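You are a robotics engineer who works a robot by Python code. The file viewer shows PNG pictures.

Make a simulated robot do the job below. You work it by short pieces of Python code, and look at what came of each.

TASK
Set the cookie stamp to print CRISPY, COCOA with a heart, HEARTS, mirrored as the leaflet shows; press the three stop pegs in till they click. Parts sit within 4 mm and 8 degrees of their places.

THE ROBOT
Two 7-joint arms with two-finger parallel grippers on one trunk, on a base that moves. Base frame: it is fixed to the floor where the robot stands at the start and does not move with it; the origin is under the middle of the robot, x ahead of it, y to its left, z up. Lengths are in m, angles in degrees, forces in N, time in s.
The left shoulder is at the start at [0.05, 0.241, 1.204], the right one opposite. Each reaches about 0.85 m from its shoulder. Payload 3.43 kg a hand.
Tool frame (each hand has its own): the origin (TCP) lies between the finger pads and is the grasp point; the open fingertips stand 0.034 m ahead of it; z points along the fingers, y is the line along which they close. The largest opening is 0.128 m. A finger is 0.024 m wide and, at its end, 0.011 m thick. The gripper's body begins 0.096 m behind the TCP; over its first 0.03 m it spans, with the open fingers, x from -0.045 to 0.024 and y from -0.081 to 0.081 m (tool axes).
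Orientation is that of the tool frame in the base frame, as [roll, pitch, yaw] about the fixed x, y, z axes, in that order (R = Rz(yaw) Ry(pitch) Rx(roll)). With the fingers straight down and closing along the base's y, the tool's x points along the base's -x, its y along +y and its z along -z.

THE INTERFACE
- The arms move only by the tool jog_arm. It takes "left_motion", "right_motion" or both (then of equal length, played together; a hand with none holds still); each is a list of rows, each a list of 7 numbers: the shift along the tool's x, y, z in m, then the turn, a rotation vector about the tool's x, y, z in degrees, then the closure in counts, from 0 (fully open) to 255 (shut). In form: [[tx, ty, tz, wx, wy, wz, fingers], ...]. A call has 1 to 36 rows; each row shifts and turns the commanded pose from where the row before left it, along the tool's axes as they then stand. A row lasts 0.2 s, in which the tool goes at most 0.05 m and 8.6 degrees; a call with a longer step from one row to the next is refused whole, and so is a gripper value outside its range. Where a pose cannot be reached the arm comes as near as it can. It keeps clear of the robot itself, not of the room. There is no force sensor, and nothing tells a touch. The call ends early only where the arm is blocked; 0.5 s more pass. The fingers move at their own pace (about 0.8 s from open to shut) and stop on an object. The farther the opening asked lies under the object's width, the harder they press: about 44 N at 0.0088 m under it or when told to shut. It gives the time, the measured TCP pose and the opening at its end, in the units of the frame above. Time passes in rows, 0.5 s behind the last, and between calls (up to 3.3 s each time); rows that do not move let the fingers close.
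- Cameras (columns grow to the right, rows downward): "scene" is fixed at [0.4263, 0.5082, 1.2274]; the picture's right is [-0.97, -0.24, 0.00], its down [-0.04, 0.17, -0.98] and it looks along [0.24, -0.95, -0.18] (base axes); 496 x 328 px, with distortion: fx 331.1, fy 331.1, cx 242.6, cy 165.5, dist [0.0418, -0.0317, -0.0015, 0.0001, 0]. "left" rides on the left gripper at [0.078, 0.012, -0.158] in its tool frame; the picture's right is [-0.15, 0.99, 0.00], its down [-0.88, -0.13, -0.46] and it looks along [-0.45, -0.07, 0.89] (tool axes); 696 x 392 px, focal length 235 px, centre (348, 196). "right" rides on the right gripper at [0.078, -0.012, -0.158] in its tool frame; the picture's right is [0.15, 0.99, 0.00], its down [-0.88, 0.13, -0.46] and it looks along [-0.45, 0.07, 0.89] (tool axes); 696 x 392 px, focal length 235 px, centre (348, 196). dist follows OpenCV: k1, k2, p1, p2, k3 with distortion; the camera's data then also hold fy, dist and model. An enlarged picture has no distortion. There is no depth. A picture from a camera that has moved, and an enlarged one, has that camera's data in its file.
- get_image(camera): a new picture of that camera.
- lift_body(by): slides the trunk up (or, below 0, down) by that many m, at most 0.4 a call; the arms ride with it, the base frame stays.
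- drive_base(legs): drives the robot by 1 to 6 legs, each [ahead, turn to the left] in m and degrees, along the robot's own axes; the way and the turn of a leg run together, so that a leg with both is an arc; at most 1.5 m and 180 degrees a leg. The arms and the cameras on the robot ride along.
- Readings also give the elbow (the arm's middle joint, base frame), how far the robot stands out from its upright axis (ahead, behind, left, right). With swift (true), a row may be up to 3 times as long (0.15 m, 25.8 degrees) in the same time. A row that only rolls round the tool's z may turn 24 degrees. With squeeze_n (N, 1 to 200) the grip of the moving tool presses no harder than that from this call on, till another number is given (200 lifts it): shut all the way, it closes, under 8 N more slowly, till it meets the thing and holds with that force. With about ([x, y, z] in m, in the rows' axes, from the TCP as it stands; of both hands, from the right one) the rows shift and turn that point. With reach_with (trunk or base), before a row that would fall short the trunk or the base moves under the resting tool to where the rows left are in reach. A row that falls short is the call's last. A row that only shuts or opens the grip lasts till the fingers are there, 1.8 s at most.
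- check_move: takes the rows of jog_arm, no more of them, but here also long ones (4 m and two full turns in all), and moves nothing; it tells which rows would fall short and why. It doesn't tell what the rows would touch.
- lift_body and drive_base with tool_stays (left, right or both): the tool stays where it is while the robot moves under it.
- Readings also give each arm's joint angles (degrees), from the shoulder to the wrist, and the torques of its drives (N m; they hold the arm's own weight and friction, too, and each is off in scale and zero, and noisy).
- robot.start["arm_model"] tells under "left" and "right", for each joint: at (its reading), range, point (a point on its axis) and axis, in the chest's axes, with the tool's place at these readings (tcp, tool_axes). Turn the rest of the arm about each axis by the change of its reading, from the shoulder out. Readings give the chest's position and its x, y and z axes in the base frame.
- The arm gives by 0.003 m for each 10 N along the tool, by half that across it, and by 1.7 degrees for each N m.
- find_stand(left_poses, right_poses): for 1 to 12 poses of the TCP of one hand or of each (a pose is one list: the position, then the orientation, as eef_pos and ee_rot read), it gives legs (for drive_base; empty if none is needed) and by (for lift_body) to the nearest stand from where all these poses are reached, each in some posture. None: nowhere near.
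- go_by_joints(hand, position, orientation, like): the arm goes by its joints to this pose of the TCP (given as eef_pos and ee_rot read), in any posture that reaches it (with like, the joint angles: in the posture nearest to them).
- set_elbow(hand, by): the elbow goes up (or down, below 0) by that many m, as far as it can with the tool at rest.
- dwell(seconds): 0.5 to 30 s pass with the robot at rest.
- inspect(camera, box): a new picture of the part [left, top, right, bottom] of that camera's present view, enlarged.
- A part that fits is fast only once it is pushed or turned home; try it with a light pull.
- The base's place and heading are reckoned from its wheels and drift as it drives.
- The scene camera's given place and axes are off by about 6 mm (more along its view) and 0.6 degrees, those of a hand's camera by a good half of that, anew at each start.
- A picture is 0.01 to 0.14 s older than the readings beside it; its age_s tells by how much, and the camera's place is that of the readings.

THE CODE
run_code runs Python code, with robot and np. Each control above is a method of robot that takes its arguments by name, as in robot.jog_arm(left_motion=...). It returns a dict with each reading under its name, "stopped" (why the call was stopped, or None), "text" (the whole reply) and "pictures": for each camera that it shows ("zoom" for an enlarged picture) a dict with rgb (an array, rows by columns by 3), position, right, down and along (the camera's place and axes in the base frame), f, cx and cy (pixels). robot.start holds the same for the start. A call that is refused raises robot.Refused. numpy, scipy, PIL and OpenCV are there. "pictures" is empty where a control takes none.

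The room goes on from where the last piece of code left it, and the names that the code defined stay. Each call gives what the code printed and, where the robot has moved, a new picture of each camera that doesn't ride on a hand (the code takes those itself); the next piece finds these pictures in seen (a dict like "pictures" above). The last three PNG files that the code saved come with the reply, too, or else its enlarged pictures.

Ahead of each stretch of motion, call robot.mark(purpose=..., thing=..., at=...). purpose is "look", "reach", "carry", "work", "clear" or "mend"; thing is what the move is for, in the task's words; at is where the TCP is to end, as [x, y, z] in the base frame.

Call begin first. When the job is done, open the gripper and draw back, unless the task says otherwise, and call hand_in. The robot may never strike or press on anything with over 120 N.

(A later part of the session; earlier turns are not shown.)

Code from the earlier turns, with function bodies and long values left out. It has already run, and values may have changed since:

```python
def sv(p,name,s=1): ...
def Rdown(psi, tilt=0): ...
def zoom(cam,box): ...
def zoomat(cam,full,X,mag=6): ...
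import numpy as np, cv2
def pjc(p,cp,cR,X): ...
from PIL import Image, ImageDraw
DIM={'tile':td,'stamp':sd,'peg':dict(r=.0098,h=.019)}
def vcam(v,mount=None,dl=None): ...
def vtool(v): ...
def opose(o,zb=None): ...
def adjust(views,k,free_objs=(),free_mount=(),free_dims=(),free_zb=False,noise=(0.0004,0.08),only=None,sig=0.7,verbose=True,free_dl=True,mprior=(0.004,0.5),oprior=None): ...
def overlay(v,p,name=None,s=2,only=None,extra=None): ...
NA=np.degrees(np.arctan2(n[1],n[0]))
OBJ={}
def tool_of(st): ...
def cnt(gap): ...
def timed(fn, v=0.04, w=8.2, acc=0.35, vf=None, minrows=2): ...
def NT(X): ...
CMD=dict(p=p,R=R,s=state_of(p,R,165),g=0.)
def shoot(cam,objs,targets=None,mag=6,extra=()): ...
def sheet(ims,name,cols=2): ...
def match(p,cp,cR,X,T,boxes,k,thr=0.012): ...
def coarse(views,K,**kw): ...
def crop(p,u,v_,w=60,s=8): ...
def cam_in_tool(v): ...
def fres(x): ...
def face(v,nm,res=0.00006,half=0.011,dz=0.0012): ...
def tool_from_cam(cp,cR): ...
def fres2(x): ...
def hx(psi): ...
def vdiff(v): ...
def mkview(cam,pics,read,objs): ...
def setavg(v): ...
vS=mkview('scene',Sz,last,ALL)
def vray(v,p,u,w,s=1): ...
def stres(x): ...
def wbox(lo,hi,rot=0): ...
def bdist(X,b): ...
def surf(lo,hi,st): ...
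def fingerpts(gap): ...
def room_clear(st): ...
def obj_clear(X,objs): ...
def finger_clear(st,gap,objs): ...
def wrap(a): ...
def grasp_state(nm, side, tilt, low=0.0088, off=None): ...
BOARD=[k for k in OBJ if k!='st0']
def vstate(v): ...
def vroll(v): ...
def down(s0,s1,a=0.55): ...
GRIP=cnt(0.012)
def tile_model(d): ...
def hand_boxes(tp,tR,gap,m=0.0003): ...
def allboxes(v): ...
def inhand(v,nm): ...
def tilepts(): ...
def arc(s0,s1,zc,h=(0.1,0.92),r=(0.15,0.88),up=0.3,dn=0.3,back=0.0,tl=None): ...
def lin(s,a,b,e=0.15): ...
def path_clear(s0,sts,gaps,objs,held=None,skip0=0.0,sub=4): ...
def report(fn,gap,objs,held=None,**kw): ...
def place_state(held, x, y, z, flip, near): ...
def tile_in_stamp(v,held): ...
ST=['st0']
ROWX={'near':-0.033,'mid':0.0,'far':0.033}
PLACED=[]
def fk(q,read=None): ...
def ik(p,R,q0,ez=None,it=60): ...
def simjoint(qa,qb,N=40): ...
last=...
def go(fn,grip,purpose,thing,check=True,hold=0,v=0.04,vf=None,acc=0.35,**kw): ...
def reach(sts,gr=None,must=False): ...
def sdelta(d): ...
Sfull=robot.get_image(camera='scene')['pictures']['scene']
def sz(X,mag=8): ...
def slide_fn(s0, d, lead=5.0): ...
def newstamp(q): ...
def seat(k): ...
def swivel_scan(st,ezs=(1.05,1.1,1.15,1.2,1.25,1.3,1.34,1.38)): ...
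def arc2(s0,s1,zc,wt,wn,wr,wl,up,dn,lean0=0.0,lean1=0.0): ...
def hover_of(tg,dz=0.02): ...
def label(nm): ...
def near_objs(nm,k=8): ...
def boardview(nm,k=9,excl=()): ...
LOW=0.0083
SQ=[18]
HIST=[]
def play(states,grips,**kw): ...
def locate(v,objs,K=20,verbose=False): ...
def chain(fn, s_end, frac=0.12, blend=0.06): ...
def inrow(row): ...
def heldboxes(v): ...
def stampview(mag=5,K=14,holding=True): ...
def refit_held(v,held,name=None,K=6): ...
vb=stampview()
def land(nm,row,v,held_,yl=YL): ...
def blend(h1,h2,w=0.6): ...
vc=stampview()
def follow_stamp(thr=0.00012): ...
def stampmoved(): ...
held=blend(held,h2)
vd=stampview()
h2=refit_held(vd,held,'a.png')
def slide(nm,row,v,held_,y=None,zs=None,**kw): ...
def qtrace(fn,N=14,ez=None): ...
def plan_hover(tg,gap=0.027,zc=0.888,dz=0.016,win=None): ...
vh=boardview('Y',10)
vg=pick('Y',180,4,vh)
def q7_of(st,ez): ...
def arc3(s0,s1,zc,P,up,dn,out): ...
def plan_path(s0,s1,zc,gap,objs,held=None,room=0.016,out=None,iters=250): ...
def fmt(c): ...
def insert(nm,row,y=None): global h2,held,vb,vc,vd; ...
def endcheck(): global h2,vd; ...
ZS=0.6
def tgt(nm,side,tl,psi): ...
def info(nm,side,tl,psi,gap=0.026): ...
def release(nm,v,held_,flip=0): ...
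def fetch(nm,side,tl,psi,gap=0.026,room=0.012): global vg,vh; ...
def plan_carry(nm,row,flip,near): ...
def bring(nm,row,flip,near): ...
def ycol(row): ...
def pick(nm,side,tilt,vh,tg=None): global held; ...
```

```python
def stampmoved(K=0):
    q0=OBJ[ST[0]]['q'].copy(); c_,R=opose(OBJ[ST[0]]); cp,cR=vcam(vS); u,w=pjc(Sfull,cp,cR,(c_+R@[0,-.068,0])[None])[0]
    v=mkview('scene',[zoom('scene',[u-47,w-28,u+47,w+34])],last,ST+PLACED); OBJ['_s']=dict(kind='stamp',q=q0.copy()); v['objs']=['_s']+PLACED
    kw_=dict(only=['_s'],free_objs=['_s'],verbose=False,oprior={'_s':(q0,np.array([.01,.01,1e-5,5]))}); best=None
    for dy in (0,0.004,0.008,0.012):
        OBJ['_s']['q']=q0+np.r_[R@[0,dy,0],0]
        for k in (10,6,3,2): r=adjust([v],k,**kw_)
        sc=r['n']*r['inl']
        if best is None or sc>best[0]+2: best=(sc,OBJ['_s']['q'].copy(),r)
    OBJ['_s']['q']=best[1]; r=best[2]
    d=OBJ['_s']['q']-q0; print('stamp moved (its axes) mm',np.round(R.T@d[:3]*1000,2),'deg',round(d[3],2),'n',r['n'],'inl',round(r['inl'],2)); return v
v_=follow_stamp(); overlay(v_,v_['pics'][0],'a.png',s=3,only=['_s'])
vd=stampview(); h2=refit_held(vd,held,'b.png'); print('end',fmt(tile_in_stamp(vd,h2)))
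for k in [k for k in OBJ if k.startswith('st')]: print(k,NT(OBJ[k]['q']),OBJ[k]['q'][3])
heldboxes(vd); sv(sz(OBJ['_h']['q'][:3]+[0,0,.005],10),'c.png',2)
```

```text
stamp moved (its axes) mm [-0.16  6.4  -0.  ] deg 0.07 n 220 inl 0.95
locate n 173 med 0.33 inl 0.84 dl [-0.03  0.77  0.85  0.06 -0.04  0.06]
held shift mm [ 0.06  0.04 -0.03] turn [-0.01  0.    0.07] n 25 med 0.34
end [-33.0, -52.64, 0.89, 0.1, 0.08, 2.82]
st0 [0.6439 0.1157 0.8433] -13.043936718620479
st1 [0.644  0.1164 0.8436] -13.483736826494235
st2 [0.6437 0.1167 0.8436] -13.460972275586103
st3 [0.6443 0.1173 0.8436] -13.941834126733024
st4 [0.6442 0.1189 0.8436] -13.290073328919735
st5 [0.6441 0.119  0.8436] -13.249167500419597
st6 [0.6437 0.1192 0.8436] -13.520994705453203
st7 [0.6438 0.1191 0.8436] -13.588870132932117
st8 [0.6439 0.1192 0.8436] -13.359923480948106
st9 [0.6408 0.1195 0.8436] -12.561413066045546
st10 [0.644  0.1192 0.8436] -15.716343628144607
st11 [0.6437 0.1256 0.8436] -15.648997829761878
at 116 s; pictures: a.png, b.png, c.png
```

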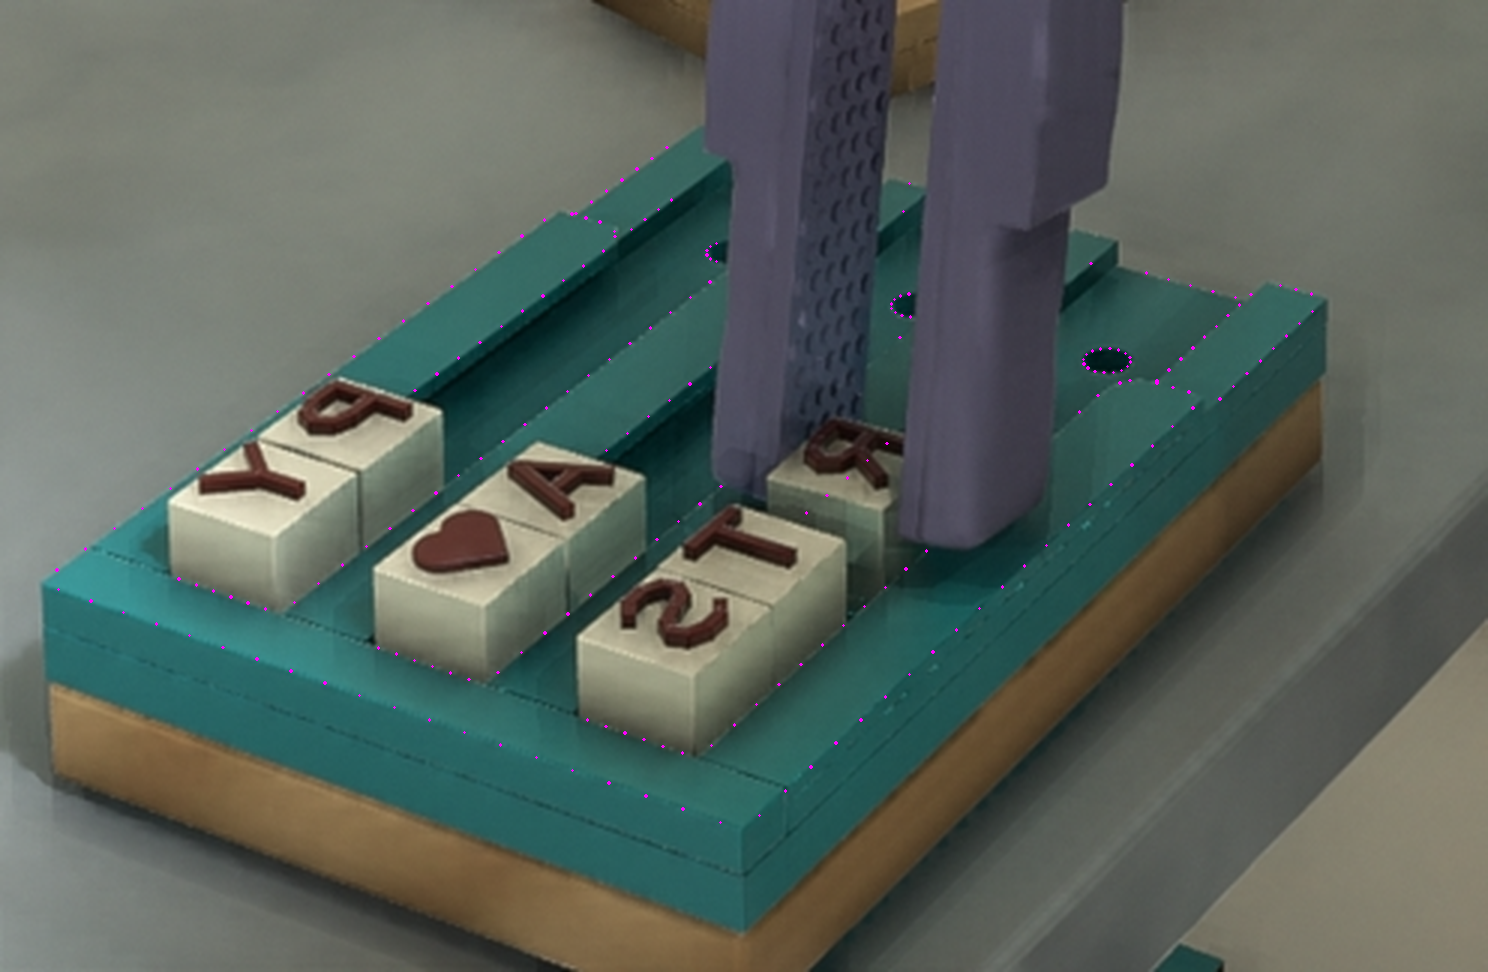

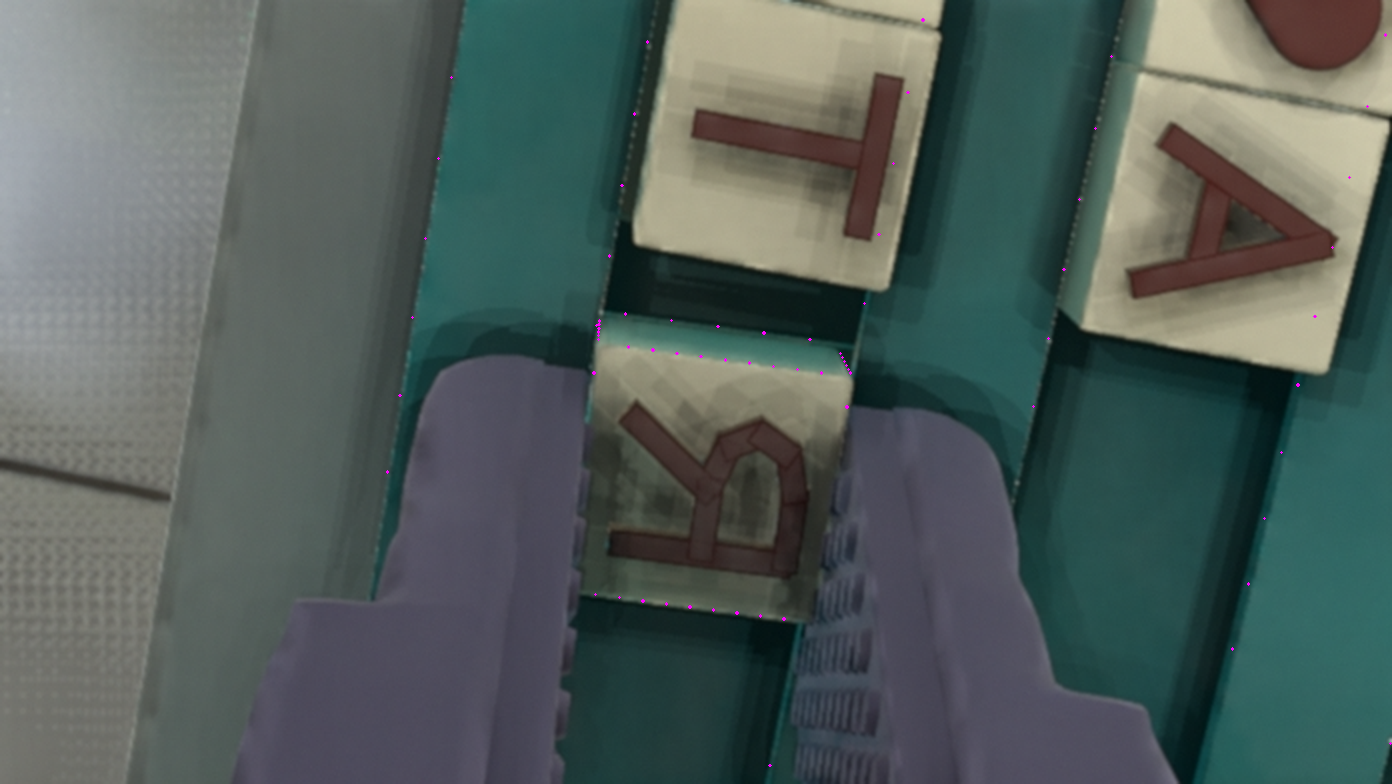

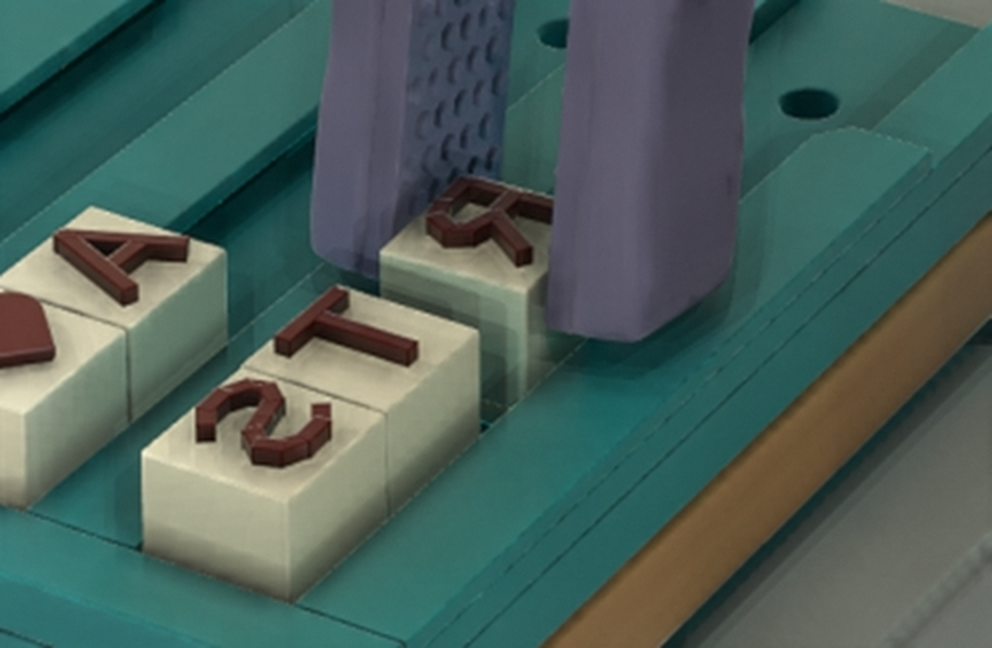

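```python
held=blend(held,h2); cur=tile_in_stamp(vd,held); s0=CMD['s'].copy()
d=[-33.0-cur[0],ycol('near')*1000-0.4-cur[1],0.7-cur[2],-cur[5]]; print(fmt(d))
sts=[s0+sdelta([d[0]*min(1,u*3),d[1]*y,d[2]*u,d[3]*min(1,u*2.5)]) for u,y in zip((.2,.4,.6,.8,1),(0.03,0.2,0.55,0.87,1))]
robot.mark(purpose='mend',thing='slide letter tile R up to the T after the stamp shifted',at=tool_of(sts[-1])[0].tolist()); play(sts,[GRIP]*5)
endcheck()
REL=211.
release('R2',vd,h2); follow_stamp()
```

```text
[0.02, 7.56, -0.17, -2.82]
rows 5 stopped None tip err mm [ 0.9 -1.2  0.4] psi,tilt,roll err [-0.06  0.07] 0.1 gap 0.017 q [64.0, 16.1, -79.2, 108.2, -112.4, 89.4, -3.3] chest [0.2584, -0.0396, 1.2034] t 117.4
stamp moved (its axes) mm [ 1.07  2.97 -0.  ] deg -1.57 n 189 inl 0.93
locate n 166 med 0.33 inl 0.78 dl [-0.08  0.18  0.67 -0.03  0.09  0.04]
held shift mm [-0.07  0.03 -0.05] turn [-0.03  0.01 -0.09] n 24 med 0.33
end [-33.04, -47.85, 0.91, 0.07, -0.08, 1.65]
rows 1 stopped None tip err mm [ 0.8 -1.2  0.4] psi,tilt,roll err [-0.06  0.07] 0.1 gap 0.022 q [63.9, 16.1, -79.2, 108.2, -112.4, 89.4, -3.3] chest [0.2584, -0.0396, 1.2034] t 118.1
stamp moved (its axes) mm [-0.05 -0.02 -0.  ] deg 0.03 n 199 inl 0.94
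at 118 s; pictures: scene, a.png
```

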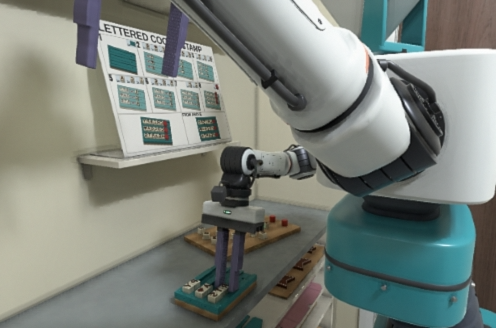

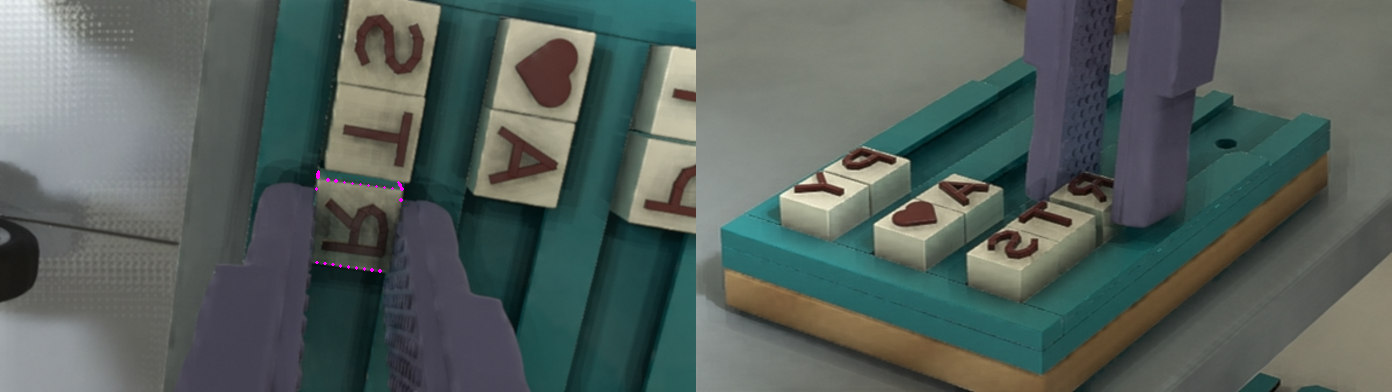

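```python
def fit_placed(v,names_=None,show=True):
    c_,R=opose(OBJ[ST[0]]); names_=names_ or PLACED
    pri={k:(OBJ[k]['q'].copy(),np.array([.002,.002,1e-5,3])) for k in names_}
    for k in (8,4,2): r=adjust([v],k,only=names_,free_objs=names_,free_dl=False,verbose=False,oprior=pri)
    out={}
    for k in names_:
        q=OBJ[k]['q']; X=R.T@(q[:3]-c_); out[k]=(round(float(X[0])*1000,2),round(float(X[1])*1000,2),round(float(wrap(q[3]-OBJ[ST[0]]['q'][3]+90)),1)); OBJ[k]['in']=[X[0],X[1],float(wrap(q[3]-OBJ[ST[0]]['q'][3]+90))]
    if show: print(out,'inl',round(r['inl'],2))
    return out
ve=shoot('right',ST+PLACED,mag=5); locate(ve,ST,K=12); fit_placed(ve)
pz=zoomat('right',ve['full'],OBJ['R2p']['q'][:3],8); overlay(ve,pz,'a.png',only=PLACED)
sv(sz(OBJ['R2p']['q'][:3]+[0,0,.005],12),'b.png',2)
for h in HIST[-5:]: print(h['read']['t'],h['read']['right_joint torques'],h['q1'])
```

```text
locate n 175 med 0.37 inl 0.82 dl [-0.13  0.21  0.67 -0.04  0.1   0.04]
{'S2p': (-32.75, -10.16, -0.1), 'HTp': (-0.13, -9.6, 0.1), 'Yp': (33.87, -9.43, 0.0), 'A2p': (-0.22, -28.15, -0.1), 'Tp': (-32.43, -28.07, 0.3), 'Pp': (33.81, -28.45, -0.3), 'R2p': (-33.0, -47.85, 1.6)} inl 0.88
111.5 [12.78, 0.77, 7.35, 1.35, 0.05, -0.2, 0.06] [  63.3   35.5  -75.4  118.3 -107.    88.   -14.6]
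112.8 [13.42, 0.55, 7.07, 1.3, -0.06, -0.17, 0.04] [  62.9   31.8  -76.8  116.5 -108.8   87.7  -13.2]
115.7 [14.9, -2.15, 8.16, 1.99, 0.07, -0.31, 0.03] [  64.1   17.7  -79.1  108.9 -111.4   89.1   -6.8]
117.4 [13.74, -1.31, 7.37, 1.56, 0.09, -0.15, -0.01] [  64.    16.1  -79.2  108.2 -112.4   89.4   -3.3]
118.1 [13.87, -1.28, 7.31, 1.45, 0.07, -0.13, 0.01] [  63.9   16.1  -79.2  108.2 -112.4   89.4   -3.3]
at 118 s; pictures: a.png, b.png
```

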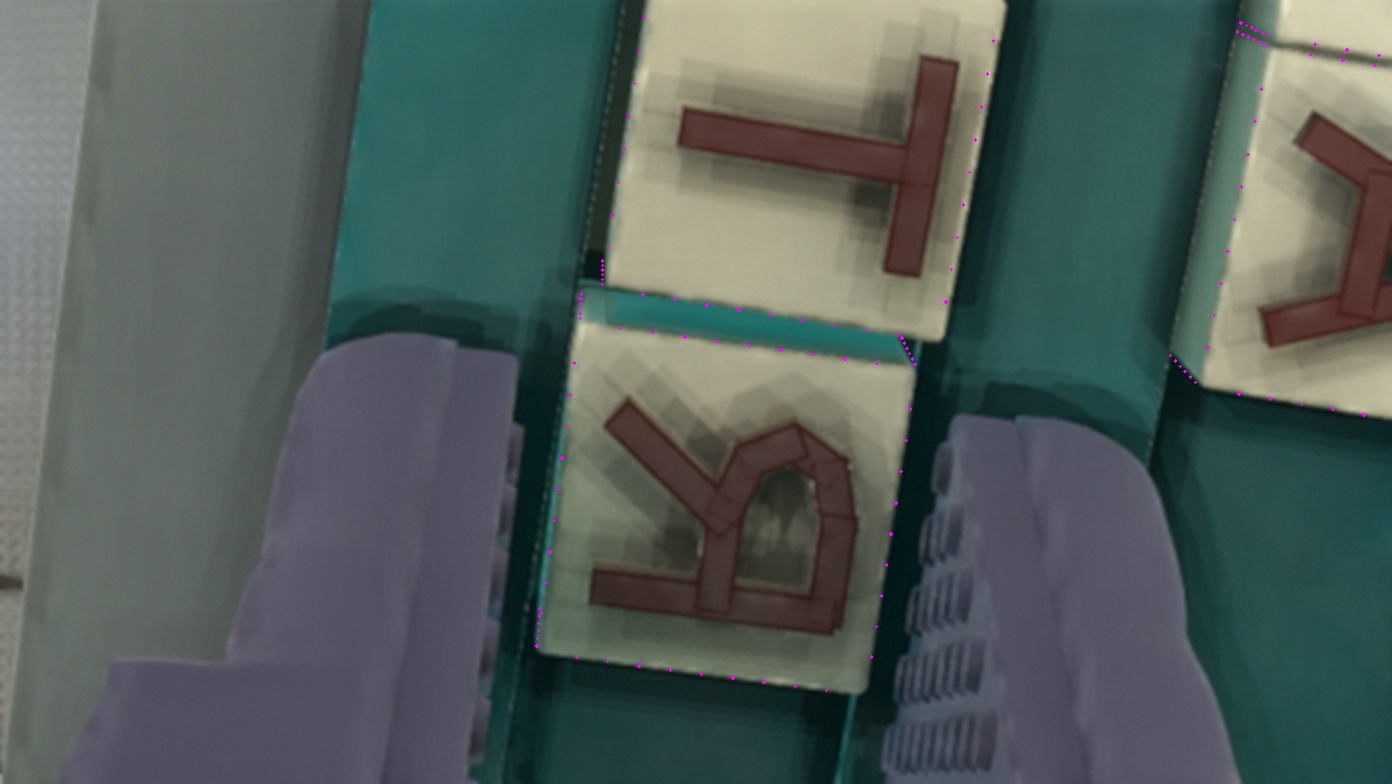

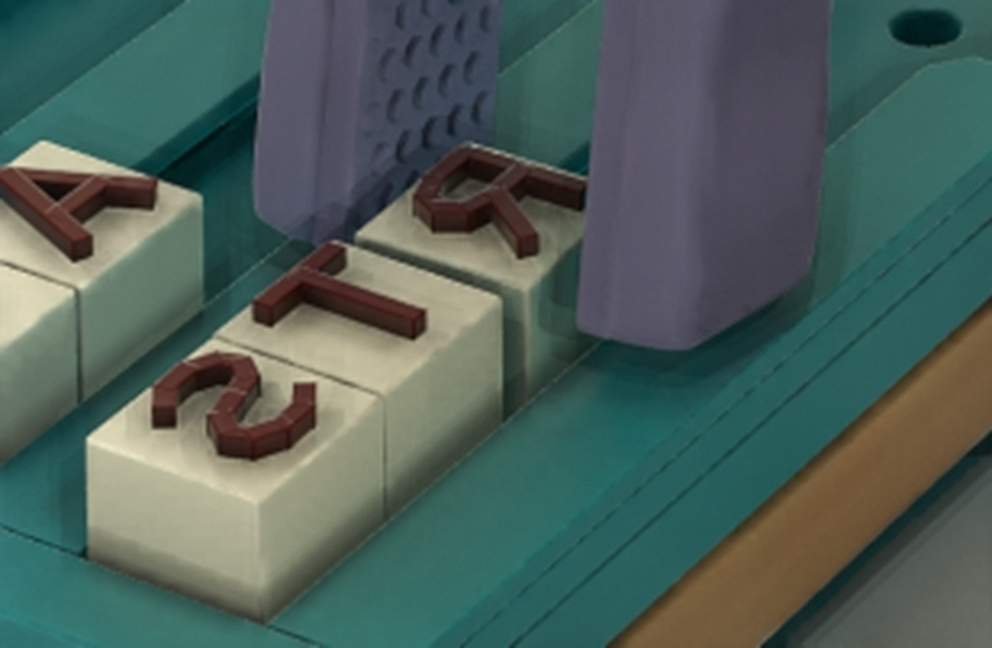

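```python
c_,R=opose(OBJ['st11']); yaw=OBJ['st11']['q'][3]-90
tmp={'_R':(-33.0,-52.64,0.9,2.82),'_T':(-32.43,-28.07,0,.3),'_S':(-32.75,-10.16,0,0),'_A':(-.22,-28.15,0,0),'_HT':(-.13,-9.6,0,0)}
for k,(x,y,z,a) in tmp.items(): OBJ[k]=dict(kind='tile',q=np.r_[c_+R@np.array([x,y,z])/1000,yaw+a])
w=dict(v_); w['objs']=['st11']+list(tmp)
pri={k:(OBJ[k]['q'].copy(),np.array([.0001,.0001,.003,.1])) for k in tmp}
for k in (5,3,2): r=adjust([w],k,only=list(tmp),free_objs=list(tmp),free_dl=False,verbose=False,oprior=pri)
print({k:np.round(R.T@(OBJ[k]['q'][:3]-c_)*1000,2).tolist() for k in tmp})
im=overlay(w,w['pics'][0],None,s=6,only=list(tmp)); im.crop((1000,700,2300,1600)).save('a.png')
```

```text
{'_R': [-33.01, -52.64, 1.54], '_T': [-32.4, -28.05, 0.92], '_S': [-32.71, -10.13, 0.48], '_A': [-0.22, -28.15, 0.7], '_HT': [-0.14, -9.61, 0.72]}
at 118 s; pictures: a.png
```

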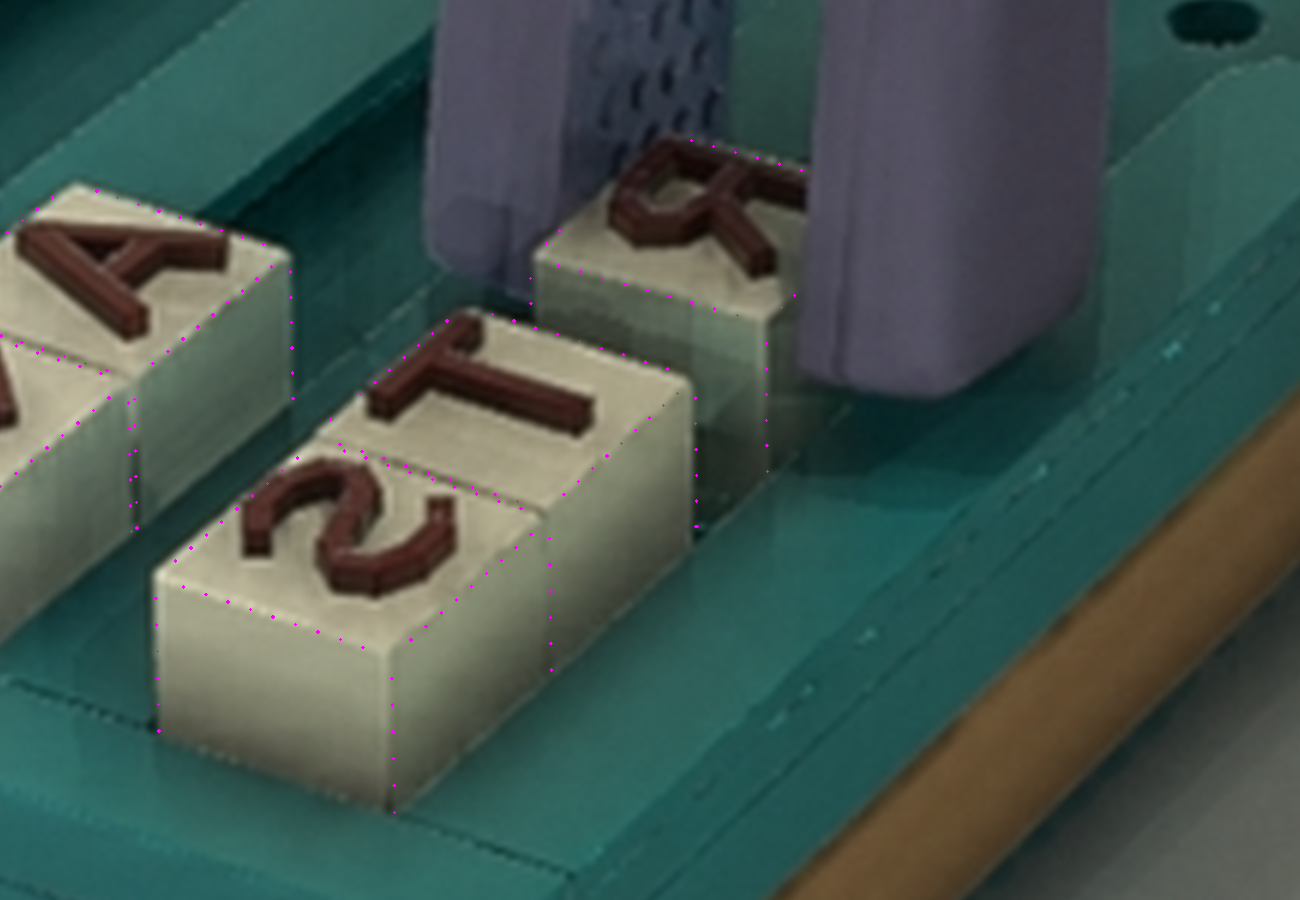

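```python
for i,h in enumerate(HIST): print(i,h['read']['t'],'view' in h,np.round(h['states'][-1][3]-NA),np.round(h['states'][-1][4]),h['read']['right_joint torques'])
w=HIST[0]['view']; stn=[k for k in w['objs'] if k.startswith('st')][0]; c_,R=opose(OBJ[stn]); d=DIM['stamp']; cp,cR=vcam(w)
ims=[]
for xs,sg in ((0.033,-1),(-0.033,1),(0.033,1),(-0.033,-1)):
    pts=[]
    for z in (d['ht'],d['hw'],0):
        pts+=[(xs+sg*(d['g']+d['cw']*(1-u)),-d['Ll']+d['cx']*u,z) for u in (0,.5,1)]+[(xs+sg*d['g'],-d['Ll']+d['cx']+y,z) for y in (.004,.008,.012)]
    X=np.array(pts)@R.T+c_
    for p in w['pics']:
        uv=pjc(p,cp,cR,X)
        if (uv.min(0)>5).all() and (uv.max(0)<[690,386]).all():
            m=uv.mean(0); S_=7; x0,y0=int(m[0]-50),int(m[1]-50)
            a=np.asarray(p['rgb']).astype(float); a=np.clip((a/255)**0.55*300-20,0,255).astype(np.uint8)
            im=Image.fromarray(a).crop((x0,y0,x0+100,y0+100)).resize((100*S_,100*S_),Image.BICUBIC); dr=ImageDraw.Draw(im)
            for j,(u,v2) in enumerate((uv-[x0,y0]+.5)*S_): dr.ellipse([u-2.5,v2-2.5,u+2.5,v2+2.5],fill=[(255,0,255),(255,255,0),(255,0,0)][j//6])
            ims.append(im); break
sheet(ims,'a.png')
```

```text
0 35.8 True -87.0 35.0 [12.69, 2.84, 7.56, 1.28, 0.43, -0.47, 0.02]
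1 37.3 True -87.0 35.0 [11.85, 2.64, 6.97, 1.52, 0.5, -0.29, -0.01]
2 39.9 True -87.0 35.0 [13.72, -0.14, 7.58, 1.67, 0.22, -0.48, 0.02]
3 40.7 False -87.0 35.0 [14.24, -0.3, 7.81, 1.59, 0.25, -0.45, 0.01]
4 45.7 True -162.0 4.0 [16.31, 6.48, 5.71, 2.45, 0.07, 0.1, 0.05]
5 47.6 True -162.0 4.0 [15.71, 6.17, 5.83, 2.4, 0.04, 0.0, 0.03]
6 55.2 True 93.0 4.0 [15.36, -0.08, 7.58, 0.99, 0.05, 0.06, 0.04]
7 56.5 True 93.0 4.0 [15.54, -0.69, 7.47, 1.01, -0.07, 0.1, 0.05]
8 59.9 True 93.0 4.0 [16.27, -2.22, 7.19, 1.09, 0.0, 0.12, 0.01]
9 60.7 False 93.0 4.0 [15.75, -2.26, 7.19, 1.17, 0.02, 0.11, 0.01]
10 64.0 True 154.0 0.0 [11.36, 3.07, 7.33, 0.46, -0.04, -0.02, 0.04]
11 66.2 True 154.0 -0.0 [11.76, 3.86, 7.51, 0.51, 0.06, 0.06, 0.01]
12 68.9 True 93.0 -0.0 [14.58, 0.28, 7.3, 1.3, -0.03, -0.05, 0.01]
13 70.3 True 93.0 -0.0 [15.06, -0.86, 7.52, 0.86, 0.09, 0.03, -0.02]
14 73.3 True 93.0 -0.0 [15.57, -2.03, 7.36, 1.27, -0.05, 0.01, 0.03]
15 74.1 False 93.0 -0.0 [14.92, -1.88, 7.48, 1.22, 0.05, 0.05, 0.01]
16 77.3 True 108.0 0.0 [12.98, 3.36, 7.64, 0.8, -0.04, -0.01, 0.05]
17 79.4 True 108.0 0.0 [13.28, 3.72, 7.66, 0.49, 0.09, 0.05, 0.02]
18 82.3 True 93.0 0.0 [13.5, -0.47, 7.44, 0.89, 0.03, 0.11, 0.04]
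19 83.6 True 93.0 0.0 [13.46, -0.5, 7.1, 1.23, -0.06, -0.04, 0.0]
20 86.7 True 94.0 0.0 [14.42, -2.37, 6.94, 1.34, 0.04, 0.02, 0.03]
21 87.5 False 94.0 0.0 [14.25, -1.89, 7.42, 1.36, 0.05, 0.04, 0.02]
22 90.7 True 74.0 -23.0 [13.82, 4.66, 7.89, 1.11, 0.36, -0.25, 0.06]
23 92.9 True 74.0 -23.0 [14.28, 4.76, 8.04, 0.98, 0.48, -0.19, 0.01]
24 95.5 True 93.0 -23.0 [14.35, 1.91, 7.82, 1.49, 0.3, -0.3, 0.02]
25 97.0 True 93.0 -23.0 [13.8, 1.6, 7.72, 1.51, 0.39, -0.27, -0.01]
26 100.1 True 93.0 -23.0 [14.75, -1.28, 6.47, 1.15, 0.14, -0.2, 0.01]
27 101.7 False 93.0 -23.0 [15.15, -0.78, 7.67, 1.56, 0.25, -0.32, 0.0]
28 105.5 True -11.0 -11.0 [12.95, 2.31, 7.02, 1.25, -0.3, -0.05, -0.01]
29 107.6 True -11.0 -11.0 [12.78, 3.35, 6.83, 1.28, -0.34, -0.09, 0.01]
30 111.5 True 93.0 -11.0 [12.78, 0.77, 7.35, 1.35, 0.05, -0.2, 0.06]
31 112.8 True 94.0 -11.0 [13.42, 0.55, 7.07, 1.3, -0.06, -0.17, 0.04]
32 115.7 True 94.0 -11.0 [14.9, -2.15, 8.16, 1.99, 0.07, -0.31, 0.03]
33 117.4 True 91.0 -11.0 [13.74, -1.31, 7.37, 1.56, 0.09, -0.15, -0.01]
34 118.1 True 91.0 -11.0 [13.87, -1.28, 7.31, 1.45, 0.07, -0.13, 0.01]
at 118 s; pictures: a.png
```

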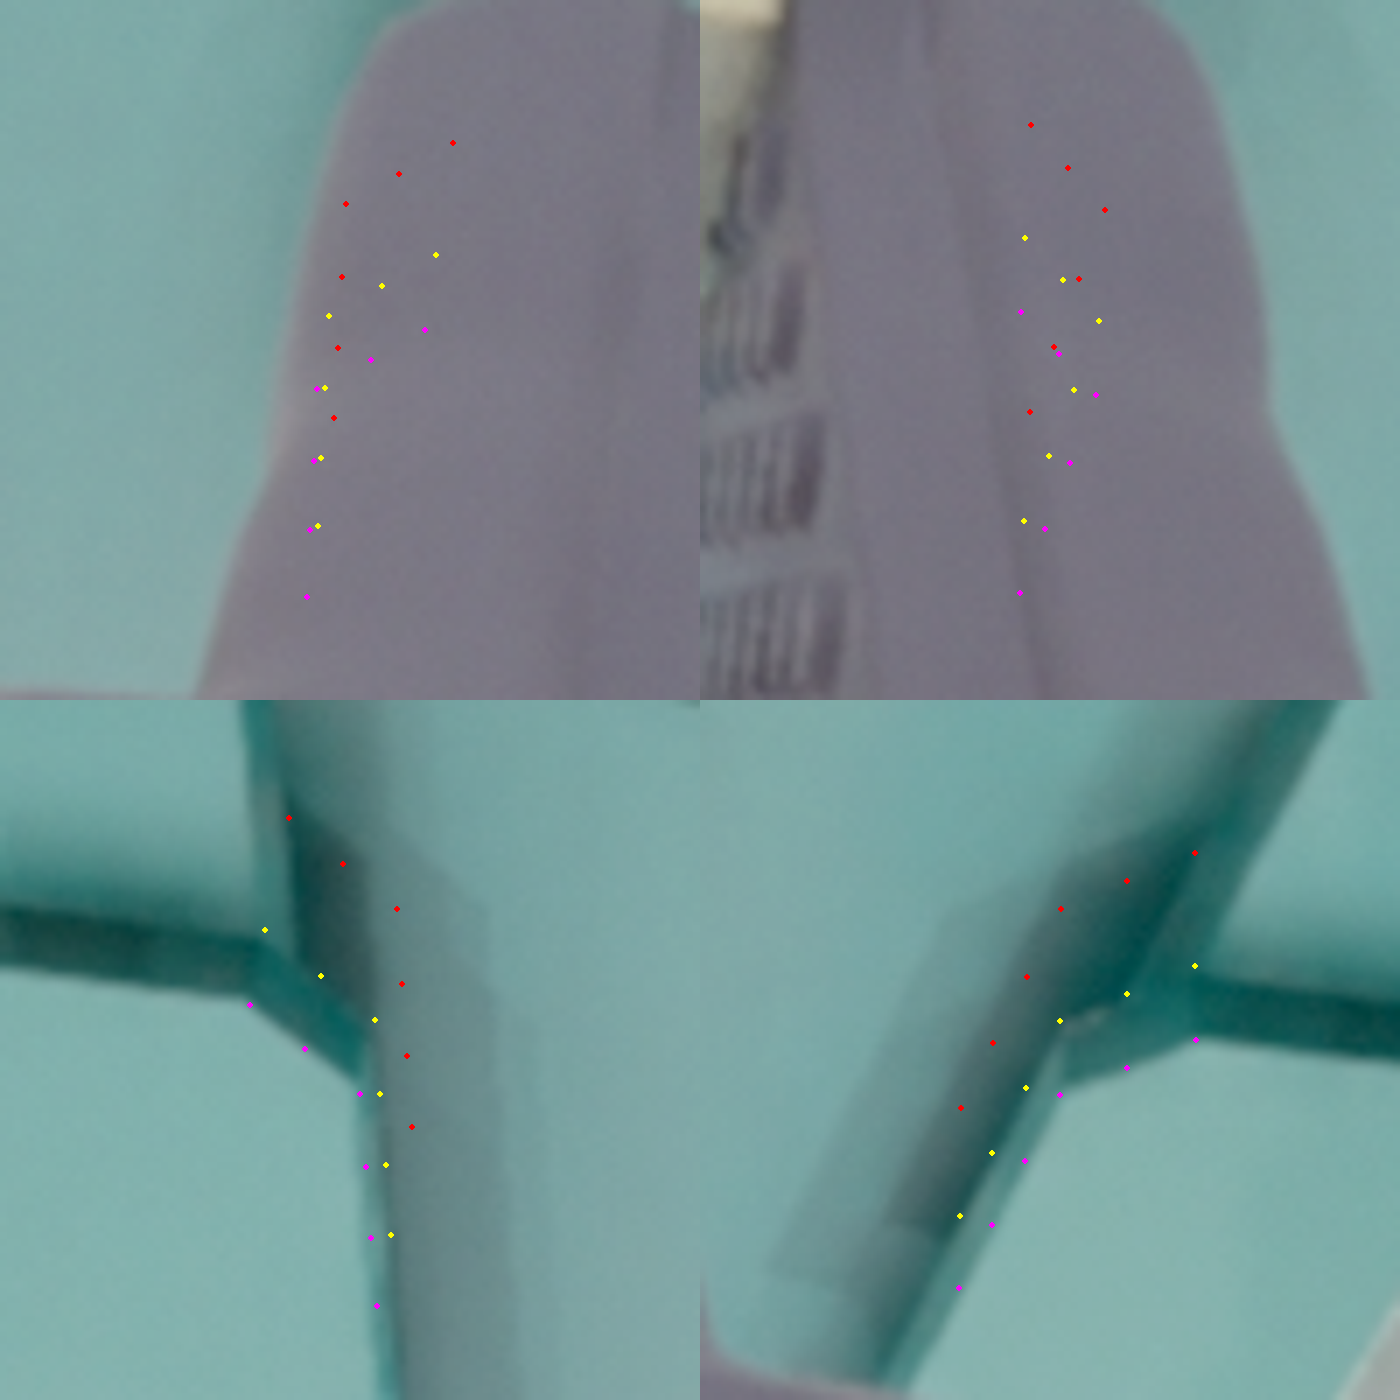

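```python
def seat(k):
    c_,R=opose(OBJ[ST[0]]); x,y,fl=OBJ[k]['in']; OBJ[k]['q']=np.r_[c_+R@[x,y,0.0007],OBJ[ST[0]]['q'][3]-90+fl]; OBJ[k]['onboard']=False
for k in PLACED: seat(k)
def plan_hover(tg,gap=0.027,zc=0.890,dz=0.016,win=None):
    s0=CMD['s'].copy(); U=np.array([0,0,0.014,0,0]); s1=hover_of(tg,dz); sp=hover_of(tg,dz+0.016); g0=0.128*(1-CMD['g']/255); zc=max(zc,sp[2]+0.002,s0[2]+0.028)
    f0=plan_path(s0+U,sp,zc,gap,None) if win is None else arc2(s0+U,sp,zc,*win,0.22,0.22)
    f1=chain(f0,s1,frac=0.06,blend=0.03)
    fn=lambda s:f1(max(0,(s-0.06)/0.94))-U*max(0,1-s/0.065)
    gf=lambda s:g0 if s<0.3 else gap; vf=lambda s:0.011 if s<0.065 else (0.04 if s<0.92 else 0.016)
    rc,prof=report(fn,gf,BOARD+ST+PLACED,vf=vf); S=timed(fn,vf=vf); print('reach',reach([fn(s) for s in S]+[tg]),'first rows',[np.round((fn(s)-s0)*[1e3,1e3,1e3,1,1],1).tolist() for s in S[:3]])
    return fn,(lambda s:CMD['g'] if s<0.3 else cnt(gap)),vf,rc,prof
def fetch(nm,side,tl,psi,gap=0.026,room=0.012):
    global vh,vg
    tg=tgt(nm,side,tl,psi); fn,gf,vf,rc,prof=plan_hover(tg,gap)
    assert rc[0]>room and min(d for d,k in prof[3:])>0.004
    go(fn,gf,'reach',label(nm),vf=vf); follow_stamp()
    vh=boardview(nm,10); print('hover err',fmt((vstate(vh)-CMD['s'])*[1e3,1e3,1e3,1,1]))
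    vg=pick(nm,side,tl,vh); assert 0.016<last['right_finger_gap']<0.0182
def slide(nm,row,v,held_,y=None,zs=None,**kw):
    cur=tile_in_stamp(v,held_); s0=CMD['s'].copy(); y=ycol(row)*1000 if y is None else y
    ex=ROWX[row]*1000-cur[0]; d=[ex*0.8,y-cur[1],(ZS if zs is None else zs)-cur[2],-cur[5]*0.7]; print('slide',np.round(d,2))
    N=int(np.ceil(np.sqrt(d[1])*1.5)); u=np.arange(1,N+1)/N; S=(1-np.cos(np.pi*u))/2*0.5+0.5*(u-np.sin(2*np.pi*u)/(2*np.pi))
    fn=slide_fn(s0,d,4.0); sts=[fn(s) for s in S]; reach(sts,must=True)
    robot.mark(purpose='work',thing='slide %s along its channel'%label(nm),at=tool_of(sts[-1])[0].tolist()); play(sts,[GRIP]*N,**kw)
def ycol(row): return -0.0094-0.018*len(inrow(row))
def insert(nm,row,y=None,mid=None):
    global held,vb,vc,vd,h2
    follow_stamp(); vb=stampview(); h2=refit_held(vb,held); cur=tile_in_stamp(vb,h2); print('hover',fmt(cur))
    if np.linalg.norm(h2[0]-held[0])>0.0008 or abs(cur[0]-ROWX[row]*1000)>3.5 or np.abs(cur[3:]).max()>1.5 or cur[2]<5.5: refit_held(vb,held,'a.png'); raise RuntimeError('look')
    held=blend(held,h2); land(nm,row,vb,held)
    follow_stamp(); vc=stampview(); h2=refit_held(vc,held); cur=tile_in_stamp(vc,h2); print('in bay',fmt(cur))
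    if np.linalg.norm(h2[0]-held[0])>0.0006 or abs(cur[0]-ROWX[row]*1000)>0.85 or np.abs(cur[3:]).max()>1.5 or cur[2]>2.2: refit_held(vc,held,'a.png'); raise RuntimeError('look')
    held=blend(held,h2); v=vc
    if mid is not None:
        slide(nm,row,v,held,mid); endcheck(); v=vd; held=blend(held,h2)
        if abs(tile_in_stamp(v,held)[5])>1.5: raise RuntimeError('look')
    slide(nm,row,v,held,y); endcheck()
def bring(nm,row,flip,near,mid=None):
    fn,vf=plan_carry(nm,row,flip,NA+near); go(fn,GRIP,'carry',label(nm),vf=vf); insert(nm,row,mid=mid)
fetch('O1',180,-22,68,gap=0.025)
bring('O1','mid',False,90,mid=-85)
```

```text
path [0.13, 0.97, 0.13, 0.97, 0.13, 0.97, 0.13, 0.97, 0.0] room 18.9 q7max 63
rows 17 room 19.4 ('shelf', 14) objs [(0, 'R2p'), (0, 'R2p'), (6, 'R2p'), (26, 'R2p'), (24, 'O1'), (14, 'O1'), (10, 'O1')]
reach True first rows [[0.0, 0.0, 2.9, 0.0, 0.0], [0.0, 0.0, 9.7, 0.0, 0.0], [0.2, -2.7, 32.1, -0.2, -0.1]]
rows 17 stopped None tip err mm [ 1.1 -2.1  0.7] psi,tilt,roll err [0.04 0.2 ] -0.19 gap 0.0252 q [56.1, 63.9, -57.6, 78.8, -85.4, 77.1, -59.5] chest [0.2584, -0.0397, 1.2034] t 121.9
stamp moved (its axes) mm [ 0.01 -0.07 -0.  ] deg -0.02 n 329 inl 0.98
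locate n 452 med 0.32 inl 0.87 dl [ 0.23  0.1   0.2   0.06  0.   -0.01]
hover err [2.26, -1.35, 0.59, 0.06, 0.2]
clear of others 5.3 I room 23.7
rows 6 stopped None tip err mm [ 0.3 -2.1  0.8] psi,tilt,roll err [0.18 0.1 ] 0.09 gap 0.0177 q [54.0, 63.7, -57.9, 79.0, -85.6, 74.3, -59.9] chest [0.2584, -0.0396, 1.2034] t 123.9
locate n 389 med 0.29 inl 0.89 dl [ 0.09 -0.37 -0.1   0.1  -0.   -0.  ]
actual-target [-0.87 -0.62 -0.38  0.09 -0.21] 0.05
held [-3.02 -0.12 46.18] moved [-0.34  0.22  0.    0.09] n 18 med 0.52
path [0.13, 0.97, 0.13, 0.97, 0.13, 0.97, 0.13, 0.97, 0.0] room 22.9 q7max 63
rows 13 room 23.5 ('shelf', 1) objs [(10, 'C2'), (11, 'C2'), (11, 'C2'), (12, 'S1'), (12, 'S1'), (15, 'S1'), (15, 'C3'), (13, 'C3'), (27, 'C3'), (27, 'st12'), (11, 'st12'), (6, 'st12'), (4, 'st12')]
place psi 89 tilt -22.2 reach True
rows 13 stopped None tip err mm [ 2.8 -3.   0.4] psi,tilt,roll err [-0.26  0.01] 0.19 gap 0.0177 q [57.9, 40.3, -69.8, 115.7, -105.1, 77.4, -20.0] chest [0.2583, -0.0397, 1.2038] t 127.0
stamp moved (its axes) mm [ 0.01 -0.07 -0.  ] deg -0.02 n 330 inl 0.97
locate n 287 med 0.31 inl 0.84 dl [-0.5   0.57  0.42  0.21 -0.1   0.09]
held shift mm [ 0.02 -0.   -0.03] turn [-0. -0. -0.] n 18 med 0.58
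hover [3.46, -141.25, 9.61, 0.2, 0.32, -0.2]
rows 5 stopped None tip err mm [ 2.6 -2.1  1.8] psi,tilt,roll err [ 0.   -0.09] 0.19 gap 0.0177 q [57.5, 36.7, -71.2, 114.5, -107.4, 77.2, -18.2] chest [0.2583, -0.0396, 1.2037] t 128.4
stamp moved (its axes) mm [-0.02 -0.04 -0.  ] deg -0.06 n 305 inl 0.94
locate n 248 med 0.32 inl 0.85 dl [ 0.01  0.78 -0.09  0.22  0.04  0.15]
held shift mm [-0.   -0.   -0.04] turn [ 0. -0. -0.] n 18 med 0.65
in bay [-0.49, -120.4, 1.33, 0.05, 0.28, 0.36]
slide [ 0.39 35.39 -0.71 -0.25]
rows 9 stopped None tip err mm [ 1.6 -2.8  1.6] psi,tilt,roll err [-0.14 -0.19] 0.18 gap 0.0177 q [58.3, 30.6, -72.6, 112.0, -110.0, 77.9, -14.1] chest [0.2584, -0.0397, 1.2038] t 131.1
stamp moved (its axes) mm [-0.15  0.07 -0.  ] deg -0.18 n 243 inl 0.94
locate n 180 med 0.3 inl 0.83 dl [-0.46  0.84  0.25  0.05 -0.1   0.06]
held shift mm [-0.01 -0.   -0.05] turn [ 0. -0.  0.] n 18 med 0.73
end [-0.61, -86.16, 0.68, 0.23, 0.27, -0.04]
slide [ 0.48 40.75 -0.06  0.03]
rows 10 stopped None tip err mm [ 1.8 -1.   0.5] psi,tilt,roll err [-0.17 -0.19] 0.18 gap 0.0177 q [59.3, 23.1, -74.1, 107.7, -112.1, 78.6, -11.0] chest [0.2584, -0.0396, 1.2037] t 133.4
stamp moved (its axes) mm [-1.05  0.47 -0.  ] deg -0.25 n 226 inl 0.97
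locate n 121 med 0.31 inl 0.79 dl [-0.96  0.35  0.97  0.04 -0.01  0.11]
held shift mm [-0.15  0.   -0.06] turn [0.04 0.   0.02] n 18 med 0.09
end [0.02, -45.33, 0.56, 0.15, 0.2, 0.33]
at 133 s; pictures: scene, b.png, a.png
```

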